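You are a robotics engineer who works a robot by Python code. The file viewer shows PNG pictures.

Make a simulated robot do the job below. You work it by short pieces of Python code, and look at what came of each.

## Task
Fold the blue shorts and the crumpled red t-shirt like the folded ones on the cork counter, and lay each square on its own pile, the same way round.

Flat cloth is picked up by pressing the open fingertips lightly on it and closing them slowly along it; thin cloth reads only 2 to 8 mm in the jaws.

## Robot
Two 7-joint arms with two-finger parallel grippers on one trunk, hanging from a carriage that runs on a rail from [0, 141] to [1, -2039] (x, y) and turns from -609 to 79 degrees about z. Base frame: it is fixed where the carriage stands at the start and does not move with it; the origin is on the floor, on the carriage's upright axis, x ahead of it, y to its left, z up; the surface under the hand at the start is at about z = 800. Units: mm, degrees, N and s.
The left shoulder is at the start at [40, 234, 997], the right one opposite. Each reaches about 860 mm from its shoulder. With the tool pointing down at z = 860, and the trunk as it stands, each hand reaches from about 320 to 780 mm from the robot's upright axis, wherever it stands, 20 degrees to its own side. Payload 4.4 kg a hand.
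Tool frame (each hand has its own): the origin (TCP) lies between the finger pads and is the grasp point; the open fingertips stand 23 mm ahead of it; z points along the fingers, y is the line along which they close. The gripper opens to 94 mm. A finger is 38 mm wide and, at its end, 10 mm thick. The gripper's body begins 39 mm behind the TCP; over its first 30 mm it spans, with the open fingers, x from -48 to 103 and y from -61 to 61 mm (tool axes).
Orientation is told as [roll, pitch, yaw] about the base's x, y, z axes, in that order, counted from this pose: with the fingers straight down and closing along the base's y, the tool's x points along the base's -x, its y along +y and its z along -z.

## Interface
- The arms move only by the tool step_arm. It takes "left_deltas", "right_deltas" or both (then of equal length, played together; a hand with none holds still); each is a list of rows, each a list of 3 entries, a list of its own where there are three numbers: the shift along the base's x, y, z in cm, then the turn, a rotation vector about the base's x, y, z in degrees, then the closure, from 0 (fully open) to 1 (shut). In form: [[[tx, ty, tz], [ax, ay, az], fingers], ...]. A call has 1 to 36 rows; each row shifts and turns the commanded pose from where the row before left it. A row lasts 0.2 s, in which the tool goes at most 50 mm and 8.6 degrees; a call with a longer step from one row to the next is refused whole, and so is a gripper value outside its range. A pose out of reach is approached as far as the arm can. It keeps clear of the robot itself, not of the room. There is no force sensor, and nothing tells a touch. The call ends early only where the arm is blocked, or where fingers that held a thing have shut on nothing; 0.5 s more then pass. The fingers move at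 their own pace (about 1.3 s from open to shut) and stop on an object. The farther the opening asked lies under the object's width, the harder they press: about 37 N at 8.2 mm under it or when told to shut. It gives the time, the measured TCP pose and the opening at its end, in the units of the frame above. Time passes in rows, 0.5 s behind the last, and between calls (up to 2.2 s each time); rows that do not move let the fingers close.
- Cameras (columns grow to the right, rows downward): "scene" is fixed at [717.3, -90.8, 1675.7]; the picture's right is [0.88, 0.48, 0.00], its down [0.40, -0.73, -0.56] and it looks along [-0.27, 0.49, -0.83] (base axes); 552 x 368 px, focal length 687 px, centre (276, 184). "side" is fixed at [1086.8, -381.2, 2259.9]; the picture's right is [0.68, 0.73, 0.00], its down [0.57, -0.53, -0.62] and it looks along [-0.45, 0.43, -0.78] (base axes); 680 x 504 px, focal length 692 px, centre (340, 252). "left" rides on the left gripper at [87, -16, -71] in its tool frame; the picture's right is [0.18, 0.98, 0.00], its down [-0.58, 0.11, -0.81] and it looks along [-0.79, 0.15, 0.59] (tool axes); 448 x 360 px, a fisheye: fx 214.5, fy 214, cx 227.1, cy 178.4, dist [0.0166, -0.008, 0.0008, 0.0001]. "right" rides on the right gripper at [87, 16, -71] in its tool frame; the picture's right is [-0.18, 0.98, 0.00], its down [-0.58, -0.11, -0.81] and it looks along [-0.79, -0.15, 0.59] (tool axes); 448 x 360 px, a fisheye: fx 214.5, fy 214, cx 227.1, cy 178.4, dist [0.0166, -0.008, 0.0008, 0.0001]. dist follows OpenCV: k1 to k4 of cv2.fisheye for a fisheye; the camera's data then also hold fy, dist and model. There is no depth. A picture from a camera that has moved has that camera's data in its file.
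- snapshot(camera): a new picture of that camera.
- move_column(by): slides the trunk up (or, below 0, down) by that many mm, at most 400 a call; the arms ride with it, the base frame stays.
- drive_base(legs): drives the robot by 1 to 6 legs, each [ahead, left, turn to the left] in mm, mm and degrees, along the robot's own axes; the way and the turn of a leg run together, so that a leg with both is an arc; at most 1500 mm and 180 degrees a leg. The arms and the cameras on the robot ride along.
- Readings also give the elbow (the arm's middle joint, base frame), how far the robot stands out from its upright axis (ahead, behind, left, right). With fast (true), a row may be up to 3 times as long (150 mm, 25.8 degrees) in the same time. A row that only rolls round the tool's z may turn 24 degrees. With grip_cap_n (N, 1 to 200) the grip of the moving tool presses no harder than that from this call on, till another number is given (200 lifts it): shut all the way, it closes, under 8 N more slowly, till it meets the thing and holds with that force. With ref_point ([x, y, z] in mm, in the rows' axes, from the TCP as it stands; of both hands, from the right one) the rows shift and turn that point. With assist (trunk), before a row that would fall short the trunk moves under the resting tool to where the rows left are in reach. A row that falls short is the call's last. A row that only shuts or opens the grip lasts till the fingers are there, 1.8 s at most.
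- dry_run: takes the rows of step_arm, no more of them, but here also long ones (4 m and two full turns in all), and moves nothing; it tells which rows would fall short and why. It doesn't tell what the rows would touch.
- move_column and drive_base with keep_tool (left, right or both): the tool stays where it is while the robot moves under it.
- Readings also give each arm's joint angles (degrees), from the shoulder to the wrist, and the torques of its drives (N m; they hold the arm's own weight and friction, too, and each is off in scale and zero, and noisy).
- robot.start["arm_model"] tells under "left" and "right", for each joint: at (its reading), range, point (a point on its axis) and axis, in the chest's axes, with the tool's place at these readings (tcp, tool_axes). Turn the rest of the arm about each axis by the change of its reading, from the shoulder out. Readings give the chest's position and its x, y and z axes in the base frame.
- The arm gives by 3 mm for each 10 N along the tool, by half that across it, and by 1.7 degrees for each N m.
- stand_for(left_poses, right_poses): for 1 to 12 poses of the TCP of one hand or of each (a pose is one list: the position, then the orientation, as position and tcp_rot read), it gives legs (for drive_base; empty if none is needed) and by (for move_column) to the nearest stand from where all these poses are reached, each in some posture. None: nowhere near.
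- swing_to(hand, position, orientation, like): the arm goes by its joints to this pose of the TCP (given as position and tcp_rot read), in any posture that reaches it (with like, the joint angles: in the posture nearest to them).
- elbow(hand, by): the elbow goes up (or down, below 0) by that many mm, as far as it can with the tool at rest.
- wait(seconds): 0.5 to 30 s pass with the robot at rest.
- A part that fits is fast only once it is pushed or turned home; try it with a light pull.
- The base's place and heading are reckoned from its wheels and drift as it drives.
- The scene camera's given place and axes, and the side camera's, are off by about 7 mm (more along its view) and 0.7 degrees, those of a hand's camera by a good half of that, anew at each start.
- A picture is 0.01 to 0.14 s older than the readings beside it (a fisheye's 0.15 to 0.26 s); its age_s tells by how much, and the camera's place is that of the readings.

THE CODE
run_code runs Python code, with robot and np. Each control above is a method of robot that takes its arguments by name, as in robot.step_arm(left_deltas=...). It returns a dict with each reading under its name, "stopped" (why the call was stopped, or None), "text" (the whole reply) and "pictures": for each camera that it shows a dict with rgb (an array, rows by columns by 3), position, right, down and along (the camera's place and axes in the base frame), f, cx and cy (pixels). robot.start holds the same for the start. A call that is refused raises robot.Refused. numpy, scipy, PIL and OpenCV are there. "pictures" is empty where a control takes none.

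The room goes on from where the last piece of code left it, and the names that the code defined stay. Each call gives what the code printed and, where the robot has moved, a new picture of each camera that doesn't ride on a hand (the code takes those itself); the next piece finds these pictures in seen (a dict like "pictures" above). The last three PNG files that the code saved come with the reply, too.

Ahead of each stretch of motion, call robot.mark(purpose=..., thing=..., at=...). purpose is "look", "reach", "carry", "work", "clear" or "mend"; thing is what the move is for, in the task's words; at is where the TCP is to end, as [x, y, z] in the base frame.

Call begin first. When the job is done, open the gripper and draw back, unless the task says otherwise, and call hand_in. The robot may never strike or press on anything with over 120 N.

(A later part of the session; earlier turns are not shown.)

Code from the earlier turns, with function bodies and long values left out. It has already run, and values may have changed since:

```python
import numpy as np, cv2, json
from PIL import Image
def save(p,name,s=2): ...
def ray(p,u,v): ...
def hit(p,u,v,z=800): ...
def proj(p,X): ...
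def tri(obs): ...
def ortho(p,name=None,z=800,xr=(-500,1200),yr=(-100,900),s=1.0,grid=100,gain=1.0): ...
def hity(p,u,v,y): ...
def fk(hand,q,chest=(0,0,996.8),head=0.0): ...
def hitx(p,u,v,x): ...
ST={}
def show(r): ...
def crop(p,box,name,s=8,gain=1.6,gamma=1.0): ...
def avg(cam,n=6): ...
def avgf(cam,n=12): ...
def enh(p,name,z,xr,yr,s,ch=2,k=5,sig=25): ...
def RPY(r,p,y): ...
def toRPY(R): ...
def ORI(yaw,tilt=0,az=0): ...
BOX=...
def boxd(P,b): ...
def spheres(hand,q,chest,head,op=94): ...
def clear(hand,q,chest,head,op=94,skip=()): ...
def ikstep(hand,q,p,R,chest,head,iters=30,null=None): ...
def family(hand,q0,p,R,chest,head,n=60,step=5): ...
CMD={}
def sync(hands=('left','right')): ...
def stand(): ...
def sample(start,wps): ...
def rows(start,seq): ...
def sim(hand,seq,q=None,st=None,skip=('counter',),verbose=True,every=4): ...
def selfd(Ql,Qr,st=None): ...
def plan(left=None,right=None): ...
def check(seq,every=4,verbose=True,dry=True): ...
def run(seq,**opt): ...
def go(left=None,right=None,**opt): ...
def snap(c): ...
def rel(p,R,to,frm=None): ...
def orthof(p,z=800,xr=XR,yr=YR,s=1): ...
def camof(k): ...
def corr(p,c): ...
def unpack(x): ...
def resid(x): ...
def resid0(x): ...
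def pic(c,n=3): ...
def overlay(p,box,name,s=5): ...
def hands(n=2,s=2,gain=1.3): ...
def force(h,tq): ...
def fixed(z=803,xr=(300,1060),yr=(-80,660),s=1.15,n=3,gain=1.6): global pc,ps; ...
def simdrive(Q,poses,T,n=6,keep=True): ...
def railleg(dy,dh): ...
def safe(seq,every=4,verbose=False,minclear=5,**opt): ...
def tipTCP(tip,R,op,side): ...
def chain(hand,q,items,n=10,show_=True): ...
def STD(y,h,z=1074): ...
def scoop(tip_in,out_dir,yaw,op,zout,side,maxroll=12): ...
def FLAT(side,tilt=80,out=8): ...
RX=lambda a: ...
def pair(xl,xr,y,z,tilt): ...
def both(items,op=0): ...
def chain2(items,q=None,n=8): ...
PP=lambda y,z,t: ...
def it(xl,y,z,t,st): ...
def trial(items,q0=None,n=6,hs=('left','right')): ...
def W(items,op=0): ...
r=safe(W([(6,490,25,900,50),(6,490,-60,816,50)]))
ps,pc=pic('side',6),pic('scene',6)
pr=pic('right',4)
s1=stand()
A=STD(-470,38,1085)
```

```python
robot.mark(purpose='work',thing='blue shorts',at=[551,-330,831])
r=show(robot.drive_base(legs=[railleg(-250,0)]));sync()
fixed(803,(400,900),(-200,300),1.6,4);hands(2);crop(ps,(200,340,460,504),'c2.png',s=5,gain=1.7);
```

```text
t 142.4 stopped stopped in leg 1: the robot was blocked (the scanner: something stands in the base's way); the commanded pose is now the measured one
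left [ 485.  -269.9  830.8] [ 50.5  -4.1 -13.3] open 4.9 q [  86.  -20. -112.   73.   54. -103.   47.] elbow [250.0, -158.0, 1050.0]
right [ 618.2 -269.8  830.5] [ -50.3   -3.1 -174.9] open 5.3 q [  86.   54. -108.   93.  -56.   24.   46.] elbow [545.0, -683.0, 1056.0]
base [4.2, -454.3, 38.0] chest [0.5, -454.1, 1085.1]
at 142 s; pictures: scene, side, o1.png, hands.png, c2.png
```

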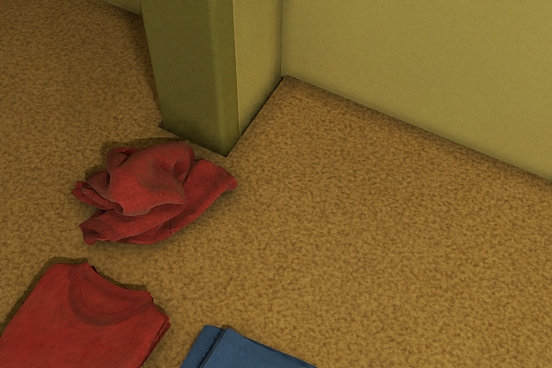

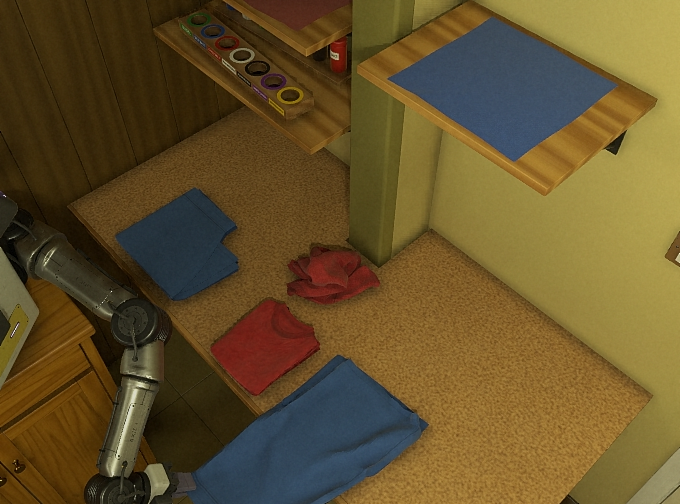

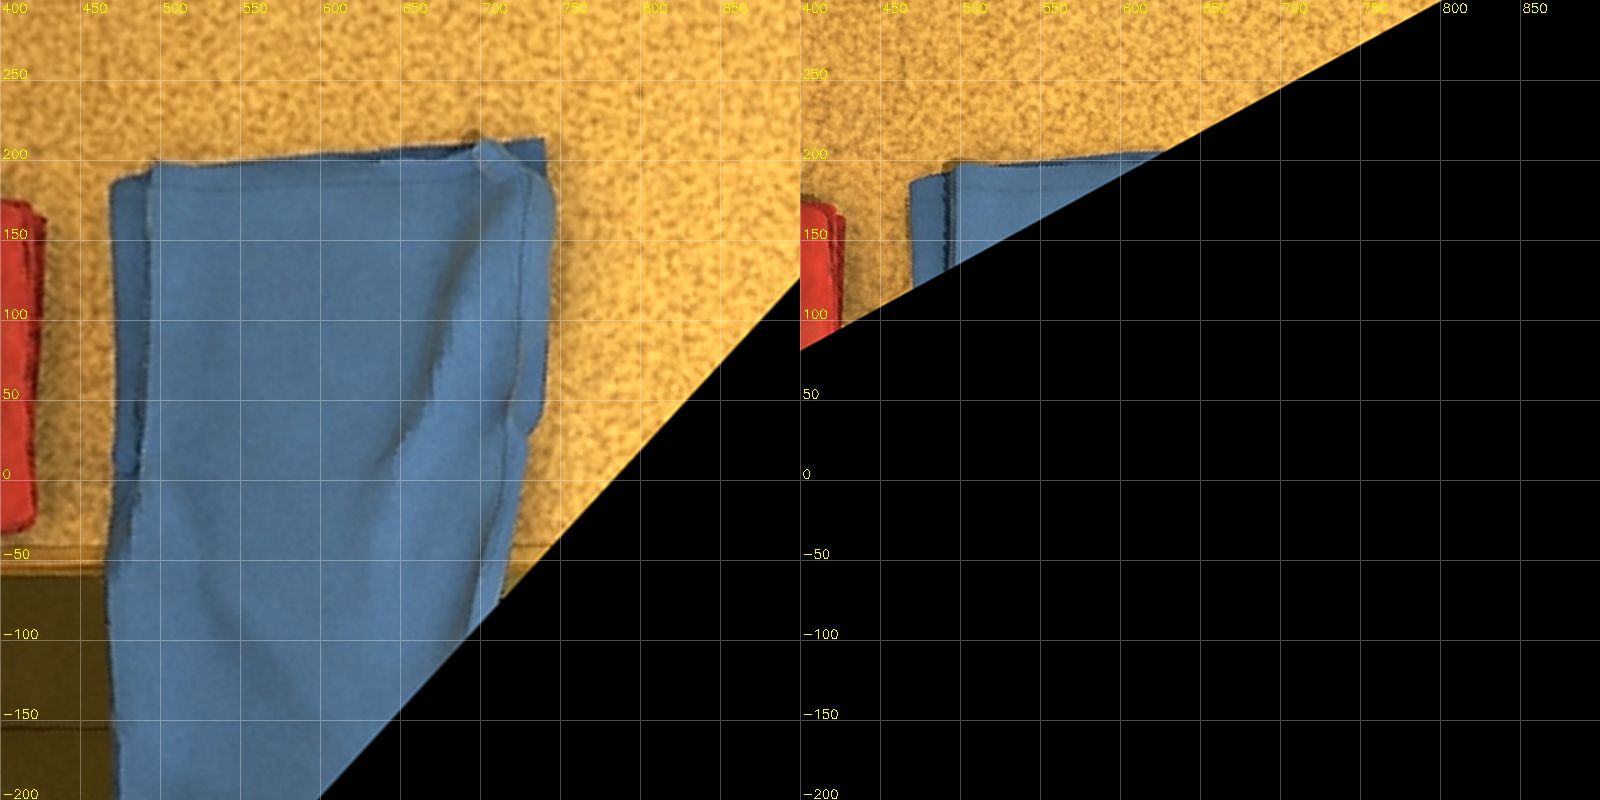

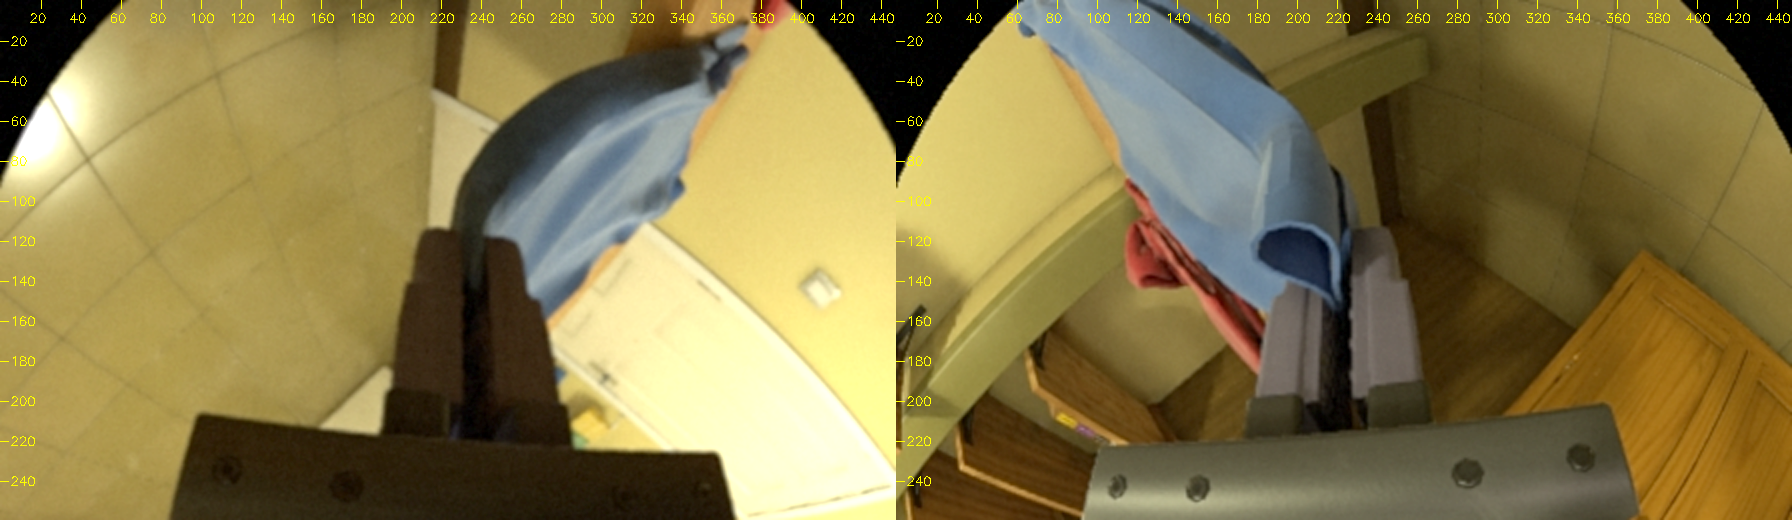

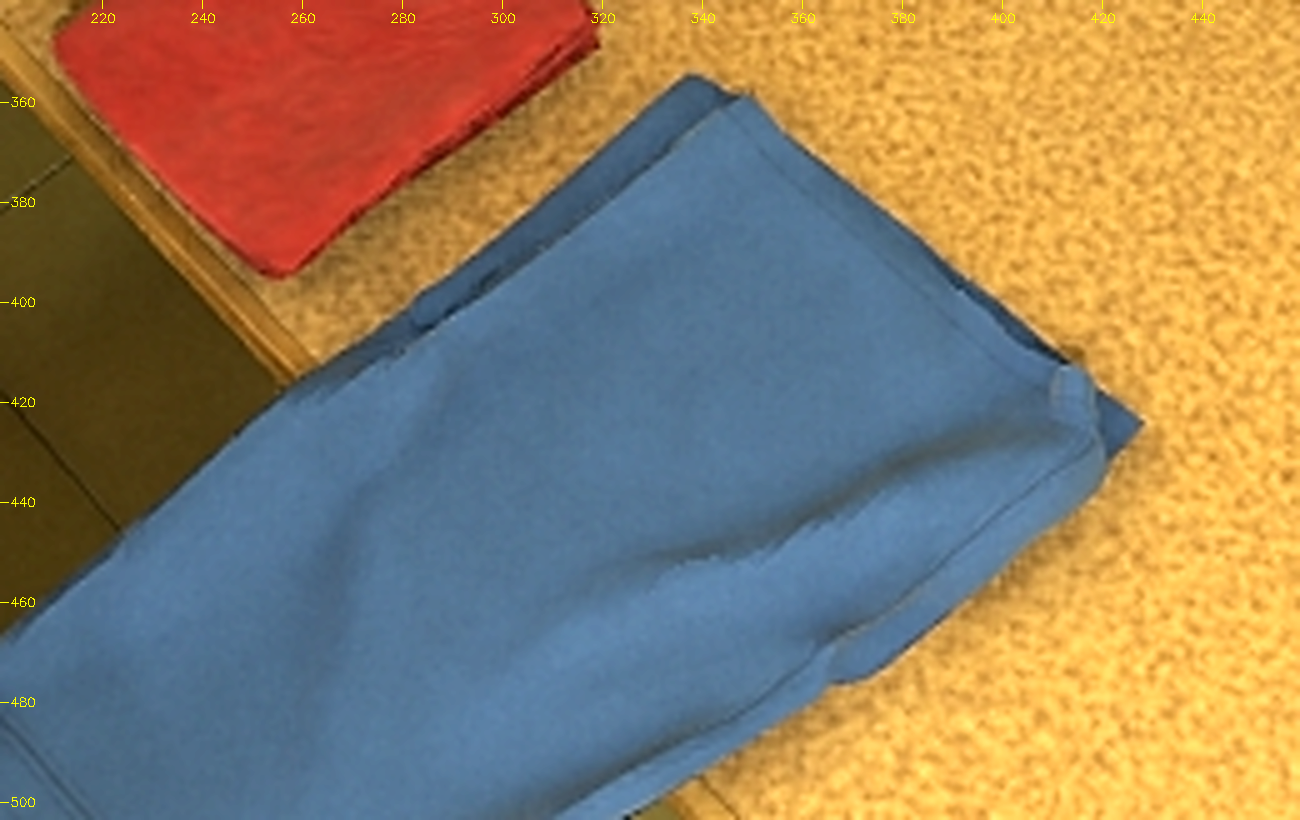

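```python
print(r['text'])
pl,pr=pic('left',3),pic('right',3)
a=np.hstack([crop(p,(0,0,448,360),None,s=2,gain=1.4,gamma=.8) for p in(pl,pr)]);Image.fromarray(a).save('hands.png')
crop(ps,(0,150,260,504),'c2.png',s=3,gain=1.9);
```

```text
time_s: 142.4
left_position: [485.0, -269.9, 830.8]
left_tcp_rot: [50.5, -4.1, -13.3]
left_opening: 4.9
left_joint angles: [86.2, -20.3, -112.5, 73.1, 54.5, -102.6, 47.1]
left_joint torques: [17.77, -1.01, 6.88, -0.81, -0.6, -0.45, 0.04]
left_elbow: [250.0, -158.0, 1050.0]
right_position: [618.2, -269.8, 830.5]
right_tcp_rot: [-50.3, -3.1, -174.9]
right_opening: 5.3
right_joint angles: [85.6, 53.5, -108.4, 92.7, -56.2, 24.1, 46.4]
right_joint torques: [17.35, 1.54, 8.05, -0.54, 0.26, -0.33, -0.03]
right_elbow: [545.0, -683.0, 1056.0]
trunk travel left (down, up): [-382.0, 388.0]
robot x, y, heading: [4.2, -454.3, 38.0]
stands out: [660.0, 90.0, 310.0, 600.0]
chest position: [0.5, -454.1, 1085.1]
chest axes: [[0.7843, 0.6204, 0.0001], [-0.6204, 0.7843, 0.0002], [0.0, -0.0002, 1.0]]
stopped in leg 1: the robot was blocked (the scanner: something stands in the base's way); the commanded pose is now the measured one
at 142 s; pictures: hands.png, c2.png
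```

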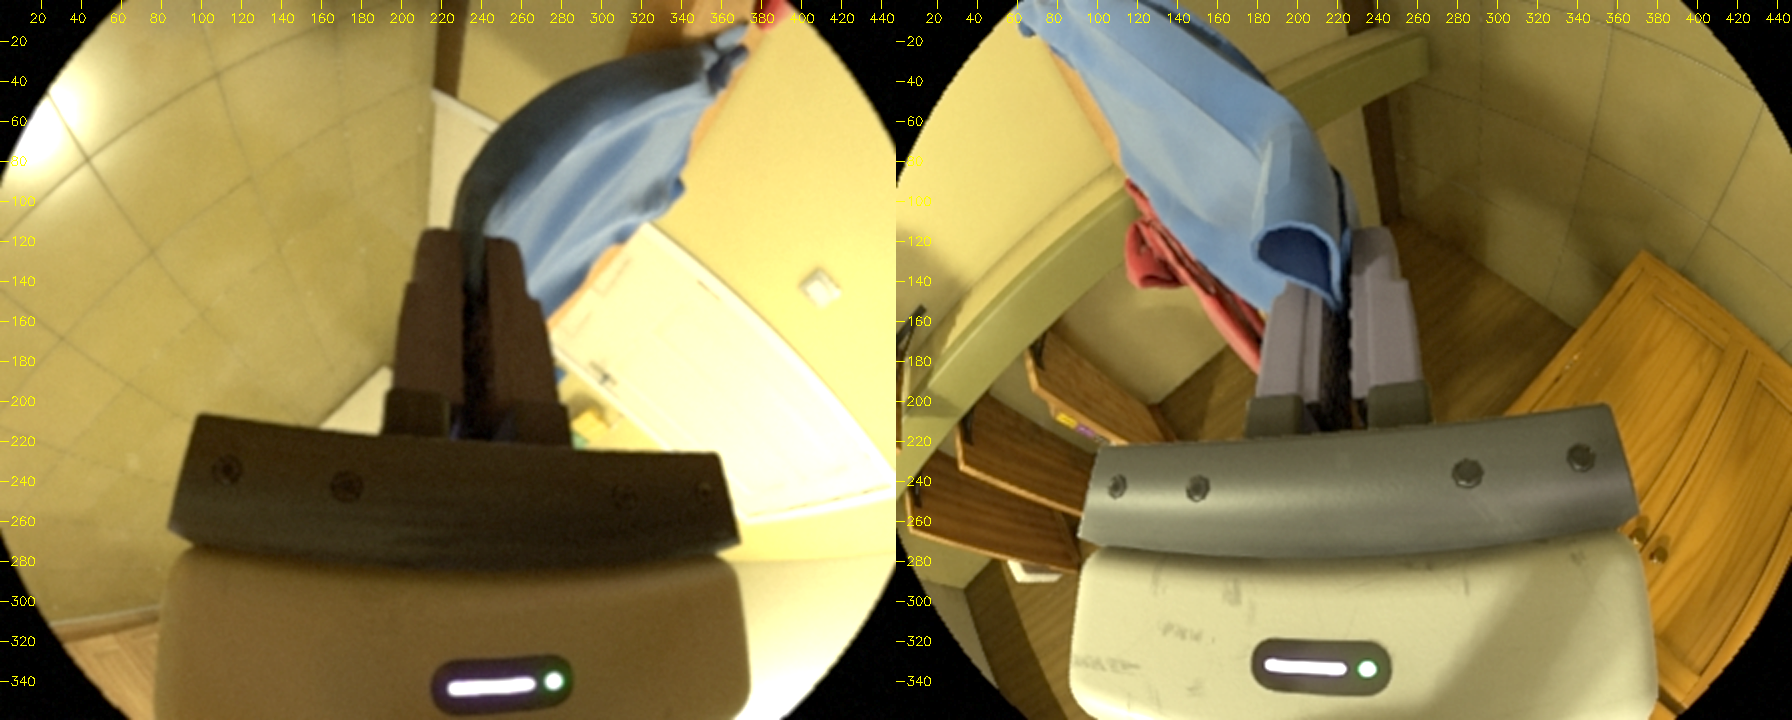

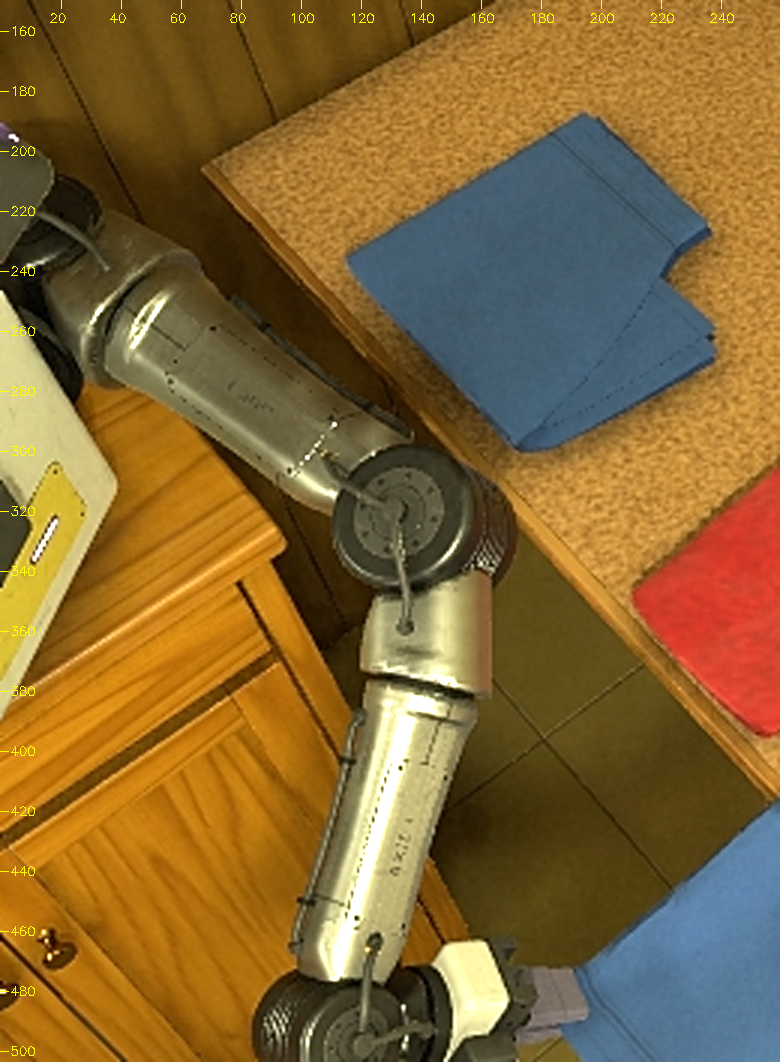

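```python
def repose(p,hand,pos,R):
    p0=np.array(ST[hand+'_position']);R0=RPY(*ST[hand+'_tcp_rot']);D=R@R0.T
    q=dict(p);q['position']=np.array(pos)+D@(np.array(p['position'])-p0)
    for k in('right','down','along'): q[k]=D@np.array(p[k])
    return q
Rold=np.array([[0.9945219,0.01815118,-0.10294044],[0.04582226,-0.96084469,0.2732724],[-0.09394956,-0.27649235,-0.95641281]])
po=repose(pr,'right',[664.1,-61.4,1157.9],Rold)
for n,uv in dict(pot=(406,235),potL=(398,235),potR=(416,235),potB=(406,228),potT=(406,243),white=(430,236),pink=(430,255),cabcorner=(313,212)).items():
    print(n,hit(po,*uv,860).round(),hit(po,*uv,930).round())
print(robot.start.keys())
st=robot.start['pictures'];print(st.keys())
crop(st['side'],(0,200,260,504),'c2.png',s=3,gain=1.9);
```

```text
pot [-240. -800.  860.] [ -43. -661.  930.]
potL [-253. -753.  860.] [ -53. -623.  930.]
potR [-224. -861.  860.] [ -31. -709.  930.]
potB [-141. -732.  860.] [  36. -606.  930.]
potT [-379. -897.  860.] [-155. -739.  930.]
white [-219. -965.  860.] [ -26. -793.  930.]
pink [ -630. -1323.   860.] [ -356. -1081.   930.]
cabcorner [-100. -234.  860.] [  69. -206.  930.]
dict_keys(['stopped', 'text', 'time_s', 'left_position', 'left_tcp_rot', 'left_opening', 'left_joint angles', 'left_joint torques', 'left_elbow', 'right_position', 'right_tcp_rot', 'right_opening', 'right_joint angles', 'right_joint torques', 'right_elbow', 'trunk travel left (down, up)', 'robot x, y, heading', 'stands out', 'chest position', 'chest axes', 'pictures', 'arm_model'])
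dict_keys(['scene', 'right', 'left', 'side'])
at 142 s; pictures: c2.png
```

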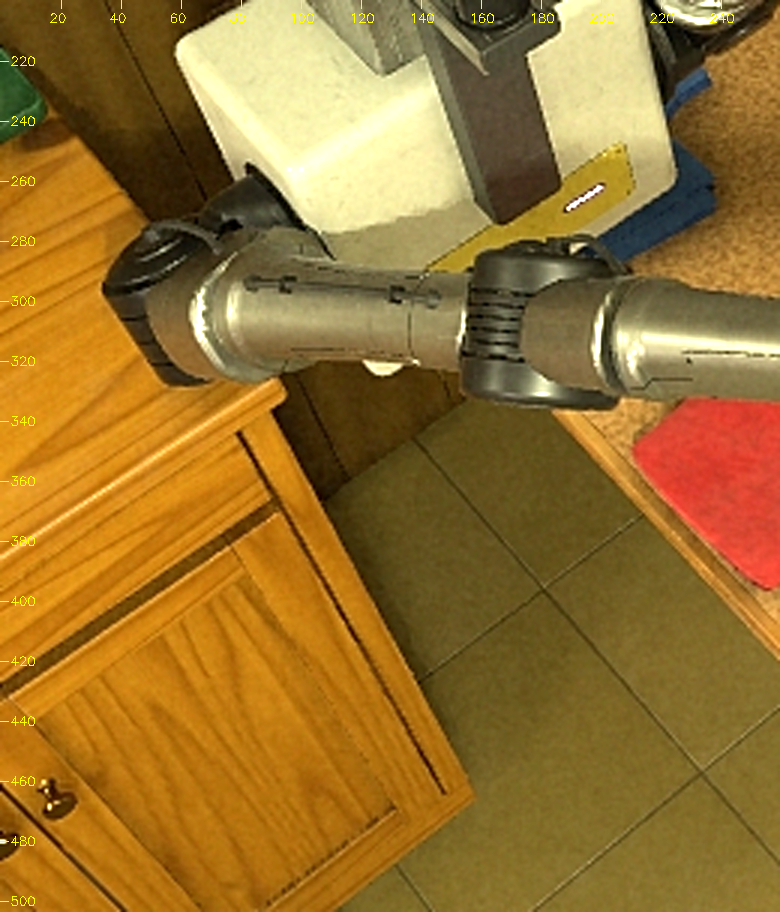

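```python
print(tri([(ps,95,333),(po,318,74)]))
for z in (860,880,900,920): print(z,hit(ps,95,333,z).round(),hit(ps,157,466,0).round(), hit(ps,15,236,z).round(),hit(ps,17,232,z).round())
print(hit(po,318,74,0).round(),hit(pr,375,126,0).round())
for n,uv in dict(cab_top_far=(365,205),cab_top_corner=(313,213)).items():
    for z in (860,890,920): print(n,z,hit(po,*uv,z).round())
```

```text
(array([ 499.6, -189. , 1146.2]), [199.3, 199.3])
860 [  62. -219.  860.] [  33. -235.    0.] [-343. -220.  860.] [-352. -210.  860.]
880 [  77. -222.  880.] [  33. -235.    0.] [-323. -222.  880.] [-332. -212.  880.]
900 [  92. -224.  900.] [  33. -235.    0.] [-302. -225.  900.] [-311. -215.  900.]
920 [ 106. -227.  920.] [  33. -235.    0.] [-282. -227.  920.] [-291. -217.  920.]
[  10. -232.    0.] [  11. -236.    0.]
cab_top_far 860 [  40. -415.  860.]
cab_top_far 890 [ 100. -388.  890.]
cab_top_far 920 [ 161. -361.  920.]
cab_top_corner 860 [-112. -236.  860.]
cab_top_corner 890 [ -38. -224.  890.]
cab_top_corner 920 [  35. -212.  920.]
at 142 s; pictures: none, as the robot has not moved
```

```python
BOX['pot']=([-300,-1100,860],[40,-620,1000]);BOX['green']=([-420,-400,860],[-280,-200,930])
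s1=stand()
chain2([it(490,-253,816,50,s1),it(490,-318,895,22,s1),it(490,-240,1000,20,s1),it(490,-150,1045,15,s1),it(490,-70,1030,0,s1)]);
robot.mark(purpose='work',thing='blue shorts',at=[551,-327,916])
r=safe(W([(7,490,-318,895,22)]),skip=('counter','pot'))
if r: fixed(803,(400,900),(-200,300),1.6,4)
```

```text
left
  start [  86.  -20. -113.   73.   54. -103.   47.] 0 0
   [ 485. -326.  916.] [ 89. -16. -92.  79.  66. -98.  48.] el [ 244. -129. 1075.] err 0 (151, 'cab', 'sh')
   [ 485. -247. 1021.] [  97.   -6.  -84.   82.   73. -102.   39.] el [ 217.  -73. 1131.] err 0 (151, 'cab', 'sh')
   [ 485. -156. 1067.] [  98.    4.  -79.   79.   77. -101.   28.] el [ 182.  -21. 1146.] err 0 (151, 'cab', 'sh')
   [ 485.  -70. 1052.] [ 93.  12. -73.  72.  83. -95.  16.] el [ 149.   22. 1114.] err 0 (151, 'cab', 'sh')
right
  start [  86.   54. -109.   93.  -56.   24.   47.] 0 0
   [ 618. -327.  916.] [ 111.   52. -124.   97.  -66.   53.   69.] el [ 539. -685. 1159.] err 0 (81, 'pot', 'sh')
   [ 618. -248. 1022.] [ 116.   40. -118.   85.  -58.   64.   71.] el [ 533. -611. 1208.] err 0 (81, 'pot', 'sh')
   [ 618. -156. 1067.] [ 115.   22. -116.   62.  -52.   76.   69.] el [ 509. -499. 1221.] err 0 (81, 'pot', 'sh')
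   [ 618.  -70. 1053.] [ 104.   -6. -119.   13.  -53.   98.   56.] el [ 421. -336. 1157.] err 15 (81, 'pot', 'sh')
arm-arm (47, 0, 'bodyb', 'bodyb')
arm-arm (47, 0, 'bodyb', 'bodyb')
arm-arm (47, 0, 'bodyb', 'bodyb')
arm-arm (47, 0, 'bodyb', 'bodyb')
arm-arm (38, 0, 'bodyb', 'bodyb')
left worst ((151, 'cab', 'sh'), 0)
right worst ((179, 'cab', 'sh'), 0)
arm-arm (47, 0, 'bodyb', 'bodyb')
every row is in reach
t 144.2 stopped None
left [ 484.6 -326.   916.2] [ 22.7 -10.2  -9.7] open 4.9 q [ 88. -15. -91.  80.  65. -99.  48.] elbow [243.0, -128.0, 1071.0]
right [ 617.6 -326.2  916.2] [ -22.    -5.  -176.9] open 5.3 q [ 110.   52. -123.   97.  -67.   53.   70.] elbow [539.0, -686.0, 1156.0]
base [4.2, -454.3, 38.0] chest [0.4, -454.3, 1085.1]
left off cmd [-0.2  0.2  0.3] torq [17.79, -0.19, 8.45, 0.48, -0.33, 0.08, 0.12]
right off cmd [-0.3  0.4 -0. ] torq [17.86, -3.99, 8.18, -2.42, 0.17, -0.08, 0.05]
at 144 s; pictures: scene, side, o1.png
```

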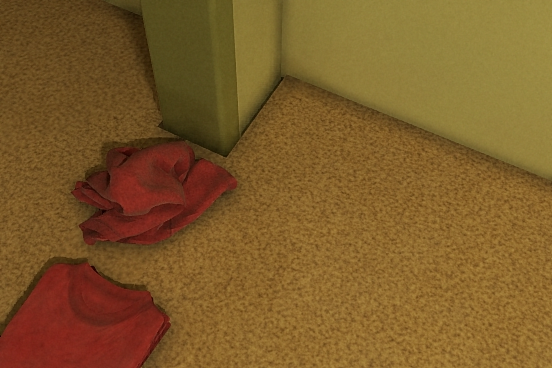

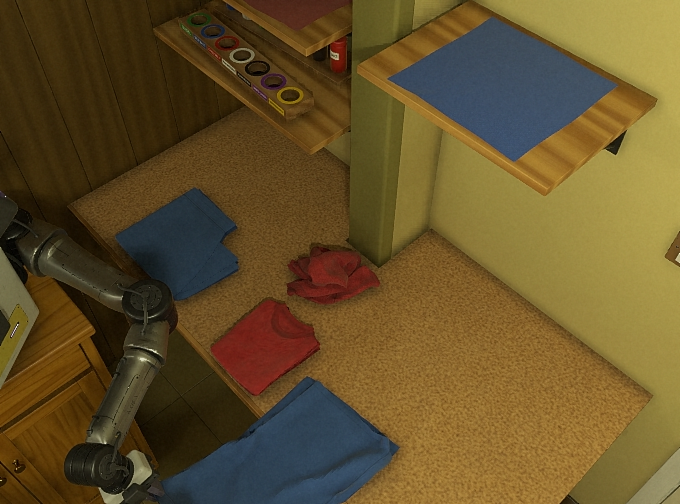

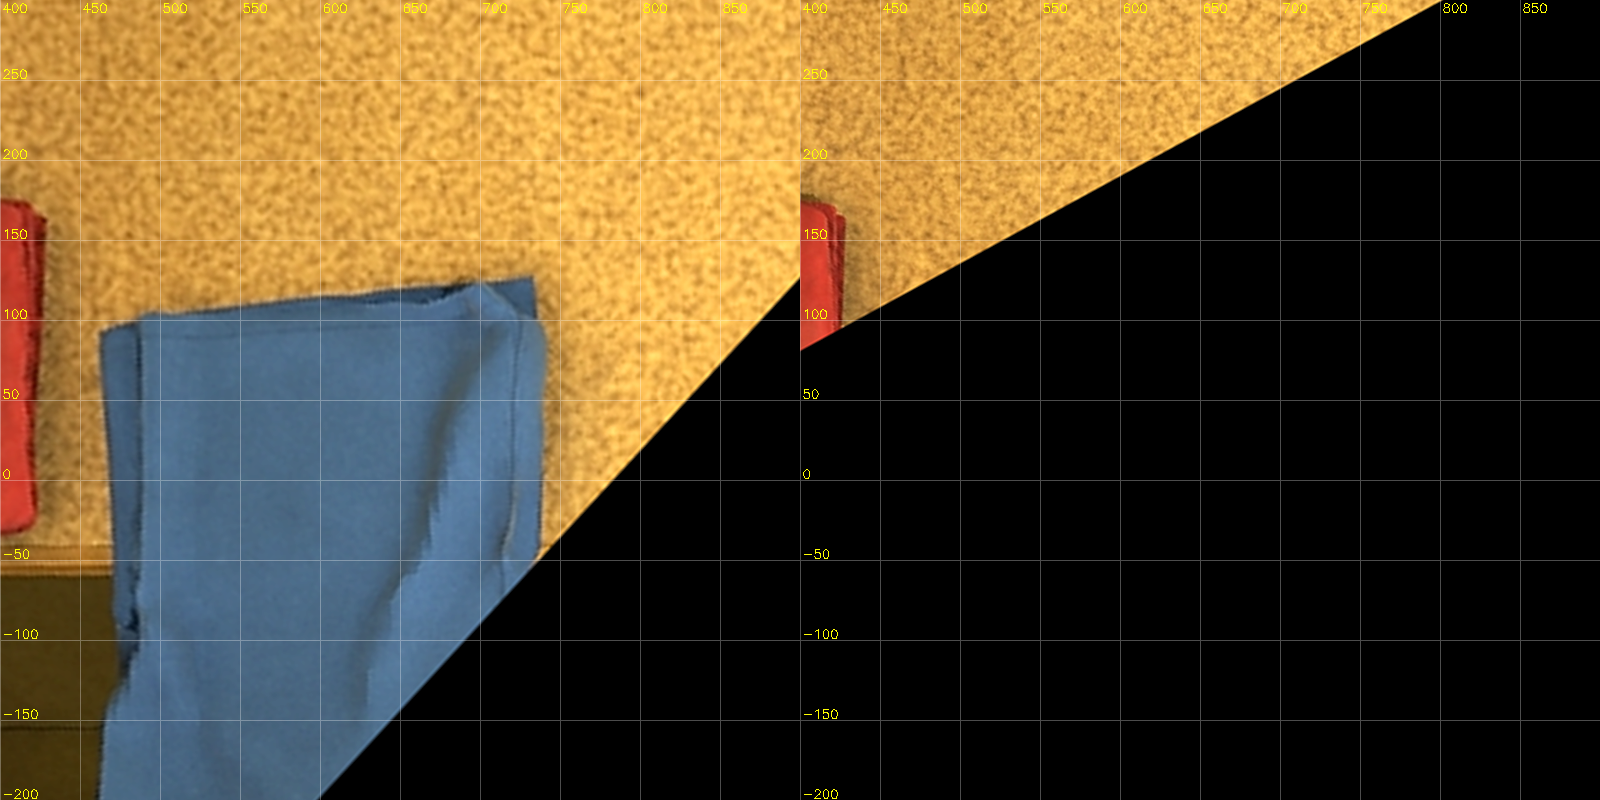

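```python
s1=stand();A=STD(-274,38,1085)
for yb,hd,cz in((-110,44,1085),(-110,44,1050),(-130,44,1085)):
  D=STD(yb,hd,cz);print('====',yb,hd,cz)
  chain2([it(490,-318,895,22,s1),it(490,-240,1008,20,s1),it(490,-150,1058,12,s1),it(490,30,1058,12,A),it(490,30,1015,-10,A),it(490,30,1015,-10,D),it(490,110,955,-25,D),it(490,160,880,-30,D),it(490,172,824,-32,D)]);
```

```text
==== -110 44 1085
left
  start [ 88. -16. -91.  79.  65. -99.  47.] 0 0
   [ 485. -247. 1029.] [  96.   -6.  -82.   81.   72. -103.   38.] el [ 217.  -74. 1131.] err 0 (151, 'cab', 'sh')
   [ 485. -154. 1080.] [  98.    4.  -76.   78.   78. -101.   27.] el [ 181.  -21. 1144.] err 0 (151, 'cab', 'sh')
   [ 485.   26. 1080.] [  98.    4.  -76.   78.   78. -102.   27.] el [ 182.  161. 1144.] err 0 (117, 'shelfL', 'elbow')
   [ 485.   34. 1037.] [ 88.   9. -69.  78.  86. -94.  26.] el [ 166.  187. 1084.] err 0 (102, 'shelfL', 'elbow')
   [ 485.   34. 1037.] [ 90. -13. -72.  75.  84. -91.  39.] el [ 202.  254. 1095.] err 0 (39, 'shelfL', 'elbow')
   [485. 120. 975.] [ 79.  -2. -68.  76.  88. -84.  28.] el [ 161.  311. 1023.] err 0 (38, 'shelfL', 'elbow')
   [485. 171. 899.] [ 71.   2. -68.  71.  89. -80.  17.] el [135. 324. 976.] err 0 (80, 'pillar', 'elbow')
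   [485. 184. 843.] [ 67.   2. -68.  66.  88. -77.  11.] el [127. 319. 947.] err 0 (37, 'redpile', 'cam')
right
  start [ 110.   53. -123.   97.  -67.   53.   70.] 0 0
   [ 618. -248. 1030.] [ 116.   40. -117.   85.  -58.   66.   72.] el [ 532. -612. 1208.] err 0 (81, 'pot', 'sh')
   [ 618. -155. 1080.] [ 115.   20. -115.   58.  -52.   80.   68.] el [ 502. -487. 1225.] err 0 (81, 'pot', 'sh')
   [ 618.   25. 1080.] [ 115.   20. -115.   57.  -52.   81.   68.] el [ 501. -306. 1224.] err 0 (92, 'pot', 'sh')
   [ 618.   34. 1038.] [ 108.    5. -122.   36.  -54.  100.   63.] el [ 465. -217. 1188.] err 0 (173, 'pot', 'sh')
   [ 618.   34. 1038.] [ 125.   43. -128.   87.  -60.   91.   76.] el [ 535. -246. 1239.] err 0 (179, 'cab', 'sh')
   [618. 120. 976.] [ 112.   23. -130.   65.  -58.   99.   74.] el [ 519. -108. 1200.] err 0 (183, 'cab', 'sh')
   [618. 171. 900.] [ 100.   11. -131.   45.  -59.  101.   69.] el [ 492.  -29. 1127.] err 0 (183, 'cab', 'sh')
   [618. 184. 843.] [  91.    5. -133.   31.  -60.  102.   64.] el [ 469.    3. 1070.] err 0 (156, 'redpile', 'bodyb')
arm-arm (47, 0, 'bodyb', 'bodyb')
arm-arm (47, 0, 'bodyb', 'bodyb')
arm-arm (47, 0, 'bodyb', 'bodyb')
arm-arm (47, 0, 'bodyb', 'bodyb')
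arm-arm (47, 0, 'bodyb', 'bodyb')
arm-arm (47, 0, 'bodyb', 'bodyb')
arm-arm (47, 0, 'bodyb', 'bodyb')
arm-arm (47, 0, 'bodyb', 'bodyb')
arm-arm (47, 0, 'bodyb', 'bodyb')
==== -110 44 1050
left
  start [ 88. -16. -91.  79.  65. -99.  47.] 0 0
   [ 485. -247. 1029.] [  96.   -6.  -82.   81.   72. -103.   38.] el [ 217.  -74. 1131.] err 0 (151, 'cab', 'sh')
   [ 485. -154. 1080.] [  98.    4.  -76.   78.   78. -101.   27.] el [ 181.  -21. 1144.] err 0 (151, 'cab', 'sh')
   [ 485.   26. 1080.] [  98.    4.  -76.   78.   78. -102.   27.] el [ 182.  161. 1144.] err 0 (117, 'shelfL', 'elbow')
   [ 485.   34. 1037.] [ 88.   9. -69.  78.  86. -94.  26.] el [ 166.  187. 1084.] err 0 (102, 'shelfL', 'elbow')
   [ 485.   34. 1037.] [ 93. -14. -69.  73.  86. -93.  39.] el [ 203.  249. 1082.] err 0 (51, 'shelfL', 'elbow')
   [485. 120. 975.] [ 82.  -3. -66.  75.  90. -87.  29.] el [ 165.  310. 1008.] err 0 (51, 'shelfL', 'elbow')
   [485. 171. 899.] [ 74.   2. -66.  71.  90. -83.  19.] el [140. 327. 958.] err 0 (72, 'bluepile', 'elbow')
   [485. 184. 843.] [ 69.   2. -67.  68.  89. -79.  13.] el [130. 324. 927.] err 0 (37, 'redpile', 'cam')
right
  start [ 110.   53. -123.   97.  -67.   53.   70.] 0 0
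   [ 618. -248. 1030.] [ 116.   40. -117.   85.  -58.   66.   72.] el [ 532. -612. 1208.] err 0 (81, 'pot', 'sh')
   [ 618. -155. 1080.] [ 115.   20. -115.   58.  -52.   80.   68.] el [ 502. -487. 1225.] err 0 (81, 'pot', 'sh')
   [ 618.   25. 1080.] [ 115.   20. -115.   57.  -52.   81.   68.] el [ 501. -306. 1224.] err 0 (92, 'pot', 'sh')
   [ 618.   34. 1038.] [ 108.    5. -122.   36.  -54.  100.   63.] el [ 465. -217. 1188.] err 0 (173, 'pot', 'sh')
   [ 618.   34. 1038.] [ 128.   42. -127.   84.  -58.   95.   75.] el [ 529. -246. 1216.] err 0 (151, 'cab', 'sh')
   [618. 120. 976.] [ 115.   23. -130.   64.  -57.  102.   73.] el [ 515. -110. 1181.] err 0 (151, 'cab', 'sh')
   [618. 171. 900.] [ 103.   11. -131.   45.  -58.  104.   68.] el [ 491.  -33. 1112.] err 0 (151, 'cab', 'sh')
   [618. 184. 843.] [  95.    6. -132.   35.  -60.  104.   65.] el [ 474.   -4. 1061.] err 0 (151, 'cab', 'sh')
arm-arm (47, 0, 'bodyb', 'bodyb')
arm-arm (47, 0, 'bodyb', 'bodyb')
arm-arm (47, 0, 'bodyb', 'bodyb')
arm-arm (47, 0, 'bodyb', 'bodyb')
arm-arm (47, 0, 'bodyb', 'bodyb')
arm-arm (47, 0, 'bodyb', 'bodyb')
arm-arm (47, 0, 'bodyb', 'bodyb')
arm-arm (47, 0, 'bodyb', 'bodyb')
arm-arm (47, 0, 'bodyb', 'bodyb')
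==== -130 44 1085
left
  start [ 88. -16. -91.  79.  65. -99.  47.] 0 0
   [ 485. -247. 1029.] [  96.   -6.  -82.   81.   72. -103.   38.] el [ 217.  -74. 1131.] err 0 (151, 'cab', 'sh')
   [ 485. -154. 1080.] [  98.    4.  -76.   78.   78. -101.   27.] el [ 181.  -21. 1144.] err 0 (151, 'cab', 'sh')
   [ 485.   26. 1080.] [  98.    4.  -76.   78.   78. -102.   27.] el [ 182.  161. 1144.] err 0 (117, 'shelfL', 'elbow')
   [ 485.   34. 1037.] [ 88.   9. -69.  78.  86. -94.  26.] el [ 166.  187. 1084.] err 0 (102, 'shelfL', 'elbow')
   [ 485.   34. 1037.] [ 90. -11. -71.  76.  84. -91.  37.] el [ 196.  246. 1094.] err 0 (47, 'shelfL', 'elbow')
   [485. 120. 975.] [ 79.  -1. -67.  74.  88. -85.  26.] el [ 155.  298. 1024.] err 0 (45, 'shelfL', 'elbow')
   [485. 171. 899.] [ 72.   3. -67.  69.  89. -81.  14.] el [132. 309. 978.] err 0 (83, 'bluepile', 'elbow')
   [485. 184. 843.] [ 67.   3. -68.  64.  89. -78.   8.] el [124. 303. 950.] err 0 (37, 'redpile', 'cam')
right
  start [ 110.   53. -123.   97.  -67.   53.   70.] 0 0
   [ 618. -248. 1030.] [ 116.   40. -117.   85.  -58.   66.   72.] el [ 532. -612. 1208.] err 0 (81, 'pot', 'sh')
   [ 618. -155. 1080.] [ 115.   20. -115.   58.  -52.   80.   68.] el [ 502. -487. 1225.] err 0 (81, 'pot', 'sh')
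   [ 618.   25. 1080.] [ 115.   20. -115.   57.  -52.   81.   68.] el [ 501. -306. 1224.] err 0 (92, 'pot', 'sh')
   [ 618.   34. 1038.] [ 108.    5. -122.   36.  -54.  100.   63.] el [ 465. -217. 1188.] err 0 (173, 'pot', 'sh')
   [ 618.   34. 1038.] [ 124.   40. -128.   83.  -59.   91.   76.] el [ 534. -246. 1239.] err 0 (179, 'cab', 'sh')
   [618. 120. 976.] [ 111.   20. -130.   60.  -58.  100.   72.] el [ 512. -107. 1193.] err 0 (183, 'cab', 'sh')
   [618. 171. 900.] [  97.    6. -131.   35.  -59.  104.   65.] el [ 474.  -24. 1109.] err 0 (183, 'cab', 'sh')
   [618. 184. 843.] [  86.   -2. -132.   14.  -62.  106.   57.] el [ 435.   11. 1038.] err 3 (118, 'redpile', 'elbow')
arm-arm (47, 0, 'bodyb', 'bodyb')
arm-arm (47, 0, 'bodyb', 'bodyb')
arm-arm (47, 0, 'bodyb', 'bodyb')
arm-arm (47, 0, 'bodyb', 'bodyb')
arm-arm (47, 0, 'bodyb', 'bodyb')
arm-arm (47, 0, 'bodyb', 'bodyb')
arm-arm (47, 0, 'bodyb', 'bodyb')
arm-arm (47, 0, 'bodyb', 'bodyb')
arm-arm (45, 0, 'bodyb', 'bodyb')
at 144 s; pictures: none, as the robot has not moved
```

```python
robot.mark(purpose='work',thing='blue shorts',at=[551,184,843])
r=safe(W([(5,490,-245,1002,20),(5,490,-150,1056,12)]),skip=('counter',))
if r:
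    r=show(robot.drive_base(legs=[railleg(170,0)]));sync()
    y0=(CMD['left'][0]+CMD['left'][1][:,2]*23)[1];print('tip y',y0)
    r=safe(W([(4,490,30,1012,-12)]))
    fixed(803,(400,900),(-200,300),1.6,4);hands(2)
```

```text
left worst ((151, 'cab', 'sh'), 0)
right worst ((81, 'pot', 'sh'), 0)
arm-arm (47, 0, 'bodyb', 'bodyb')
every row is in reach
t 146.7 stopped None
left [ 485.2 -154.8 1078.5] [ 12.7 -11.6  -8. ] open 4.9 q [100.   4. -80.  78.  81. -98.  27.] elbow [178.0, -19.0, 1157.0]
right [ 617.  -154.9 1078.2] [ -12.1   -5.5 -177.7] open 5.3 q [ 115.   20. -115.   59.  -53.   80.   69.] elbow [503.0, -488.0, 1225.0]
base [4.2, -454.4, 38.0] chest [0.6, -454.6, 1085.7]
left off cmd [ 0.4 -0.4  0.5] torq [21.9, 1.55, 7.73, -0.56, -0.42, 0.04, 0.14]
right off cmd [-0.9 -0.2 -0.2] torq [23.99, -0.67, 5.8, -4.84, 0.12, 0.05, 0.05]
t 148.8 stopped None
left [ 484.8   15.1 1078.5] [ 12.8 -11.6  -8. ] open 4.9 q [100.   4. -80.  78.  81. -98.  27.] elbow [177.0, 150.0, 1157.0]
right [ 617.3   14.5 1078.7] [ -12.1   -5.4 -177.7] open 5.3 q [ 115.   20. -115.   59.  -53.   80.   69.] elbow [503.0, -319.0, 1225.0]
base [1.8, -284.6, 38.5] chest [0.4, -284.8, 1085.7]
tip y 19.518373631489368
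left worst ((103, 'shelfL', 'elbow'), 3)
right worst ((167, 'pot', 'sh'), 0)
arm-arm (47, 0, 'bodyb', 'bodyb')
every row is in reach
t 150.8 stopped None
left [ 484.7   34.8 1033.5] [-11.7 -14.   -2.6] open 4.9 q [ 89.  10. -71.  77.  90. -90.  24.] elbow [157.0, 184.0, 1090.0]
right [ 617.5   34.6 1033.7] [ 12.1  -5.8 179.7] open 5.3 q [ 106.    1. -122.   28.  -56.  104.   60.] elbow [452.0, -202.0, 1172.0]
base [1.8, -284.1, 38.4] chest [0.3, -284.9, 1085.7]
left off cmd [-0.1 -0.1 -0.4] torq [23.03, -0.06, 8.21, 0.75, 0.08, 0.29, 0.0]
right off cmd [-0.4 -0.2 -0.7] torq [25.48, 0.44, 2.59, -4.61, 0.11, 0.26, 0.15]
at 151 s; pictures: scene, side, o1.png, hands.png
```

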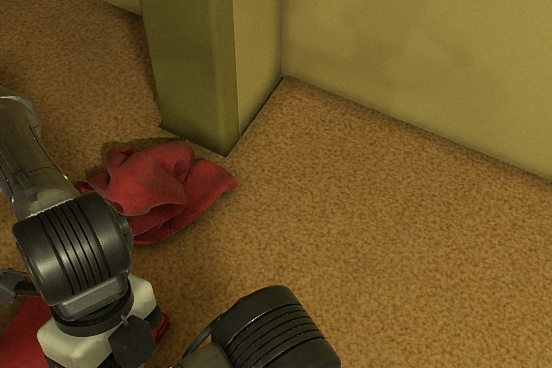

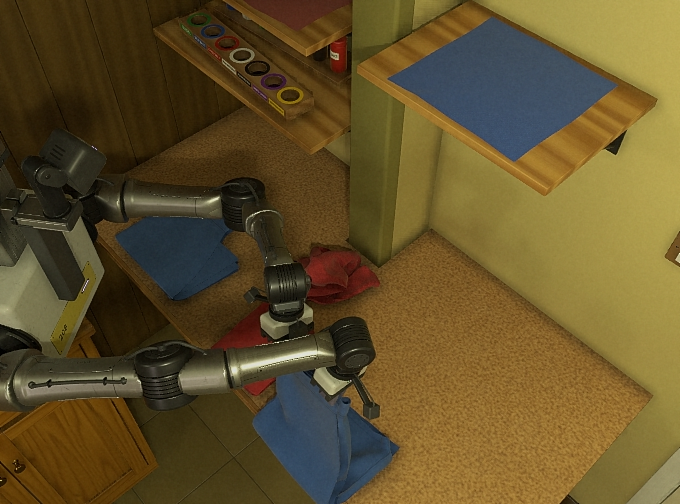

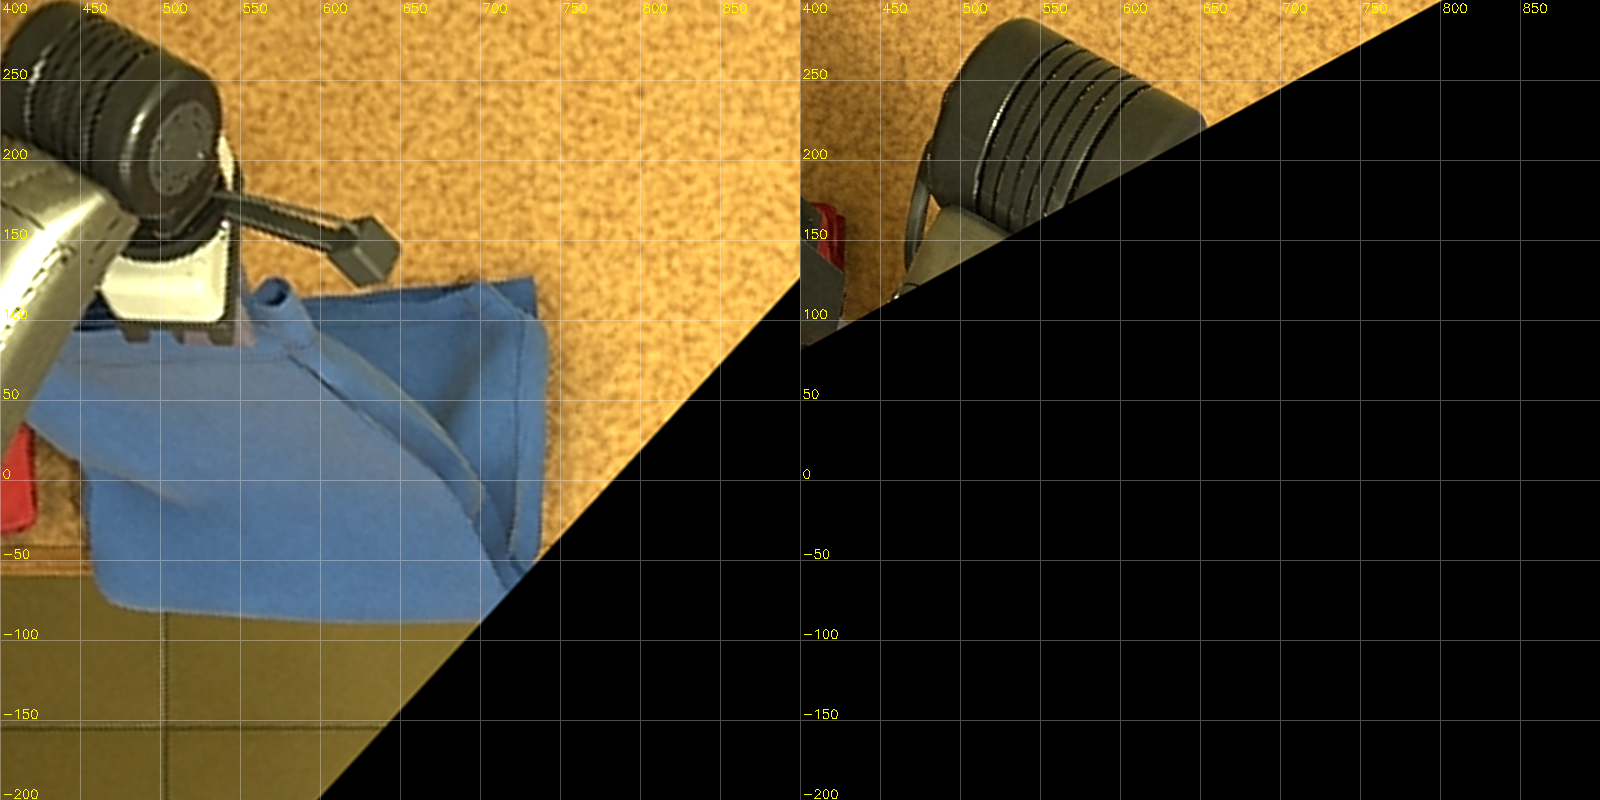

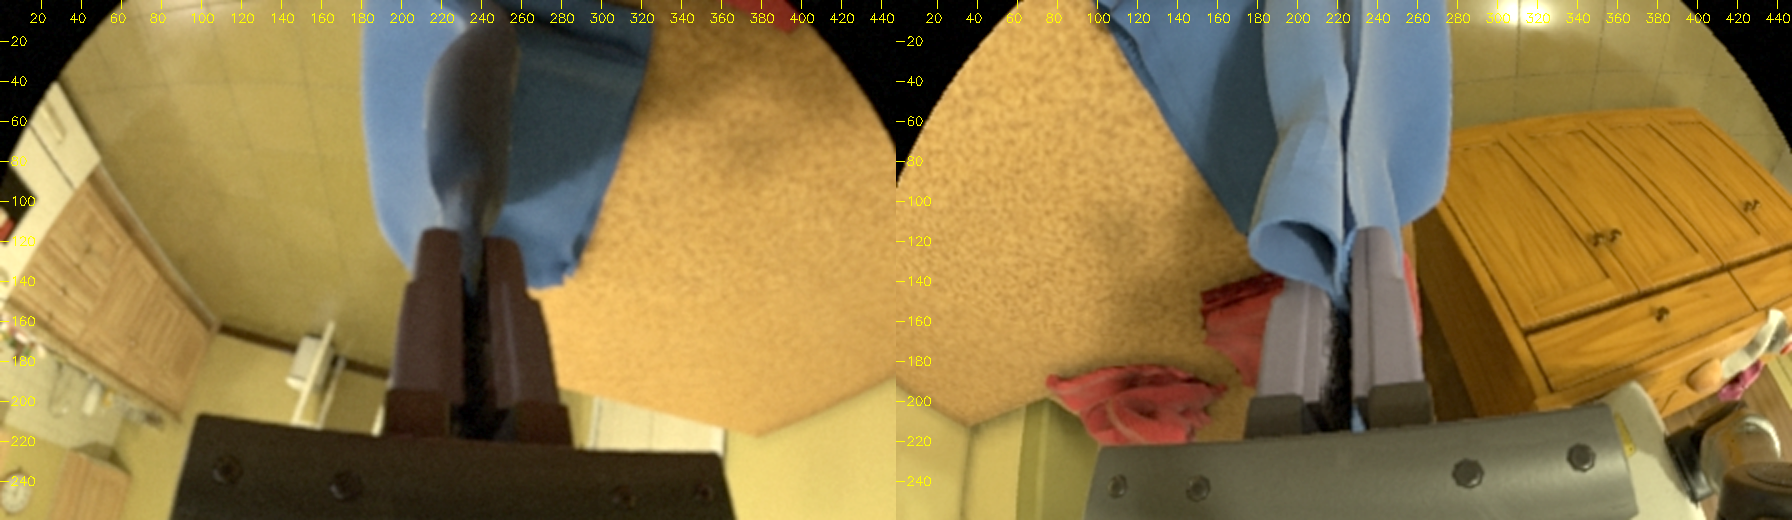

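```python
r=show(robot.drive_base(legs=[railleg(160,6.5)],keep_tool='both'));sync()
print(clear('left',ST['left_joint angles'],*stand(),10,('counter',))[:3])
if not r['stopped']:
    r=safe(W([(4,486,105,955,-25),(4,483,150,885,-30),(4,482,163,830,-33)]),verbose=True)
    fixed(810,(400,900),(-150,350),1.6,4);hands(2)
```

```text
t 155.3 stopped None
left [ 485.    33.6 1033.9] [-11.6 -13.9  -2.2] open 4.9 q [ 91. -11. -74.  75.  88. -88.  38.] elbow [191.0, 251.0, 1102.0]
right [ 618.6   34.3 1034.2] [ 11.9  -6.  179.9] open 5.3 q [ 124.   41. -128.   84.  -60.   93.   77.] elbow [538.0, -241.0, 1235.0]
base [0.7, -121.8, 44.9] chest [0.8, -126.2, 1085.7]
[(39, 'shelfL', 'elbow'), (137, 'pillar', 'elbow'), (194, 'bluepile', 'sh')]
  left 3 [481. 115. 975.] [ 81.  -1. -71.  75.  91. -82.  27.] el [ 152.  304. 1036.] err 0 0 [(64, 'shelfL', 'elbow'), (95, 'pillar', 'elbow')]
  left 7 [478. 161. 904.] [ 73.   3. -71.  72.  92. -78.  17.] el [128. 317. 989.] err 0 0 [(89, 'redpile', 'body'), (93, 'pillar', 'elbow')]
  left 11 [477. 175. 849.] [ 68.   4. -71.  67.  92. -75.  10.] el [118. 313. 957.] err 0 0 [(41, 'redpile', 'cam'), (62, 'bluepile', 'elbow')]
left worst ((36, 'shelfL', 'elbow'), 0)
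  right 3 [614. 115. 976.] [ 112.   23. -129.   65.  -59.   99.   75.] el [ 521. -115. 1198.] err 0 0 [(184, 'cab', 'sh'), (234, 'redpile', 'body')]
  right 7 [611. 161. 905.] [ 100.   12. -130.   47.  -59.  101.   71.] el [ 495.  -43. 1133.] err 0 0 [(180, 'redpile', 'bodyb'), (184, 'cab', 'sh')]
  right 11 [610. 175. 849.] [  92.    6. -132.   33.  -60.  103.   66.] el [ 470.   -9. 1076.] err 0 0 [(150, 'redpile', 'bodyb'), (184, 'cab', 'sh')]
right worst ((150, 'redpile', 'bodyb'), 11)
arm-arm (47, 3, 'bodyb', 'bodyb')
every row is in reach
t 158.3 stopped None
left [477.6 175.9 848.4] [-33.2 -13.7   2.6] open 4.9 q [ 68.   3. -71.  67.  92. -76.  10.] elbow [119.0, 312.0, 956.0]
right [610.7 175.8 849.5] [ 33.1  -5.6 177.7] open 5.3 q [  91.    6. -131.   32.  -62.  103.   66.] elbow [471.0, -9.0, 1074.0]
base [0.8, -121.7, 44.9] chest [0.7, -126.0, 1085.4]
left off cmd [ 0.8  0.5 -0.3] torq [21.49, -1.93, 6.87, 3.77, 0.45, 0.4, 0.04]
right off cmd [0.8 0.3 0.3] torq [24.09, -0.85, 2.24, -5.31, -0.02, 0.73, 0.08]
at 158 s; pictures: scene, side, o1.png, hands.png
```

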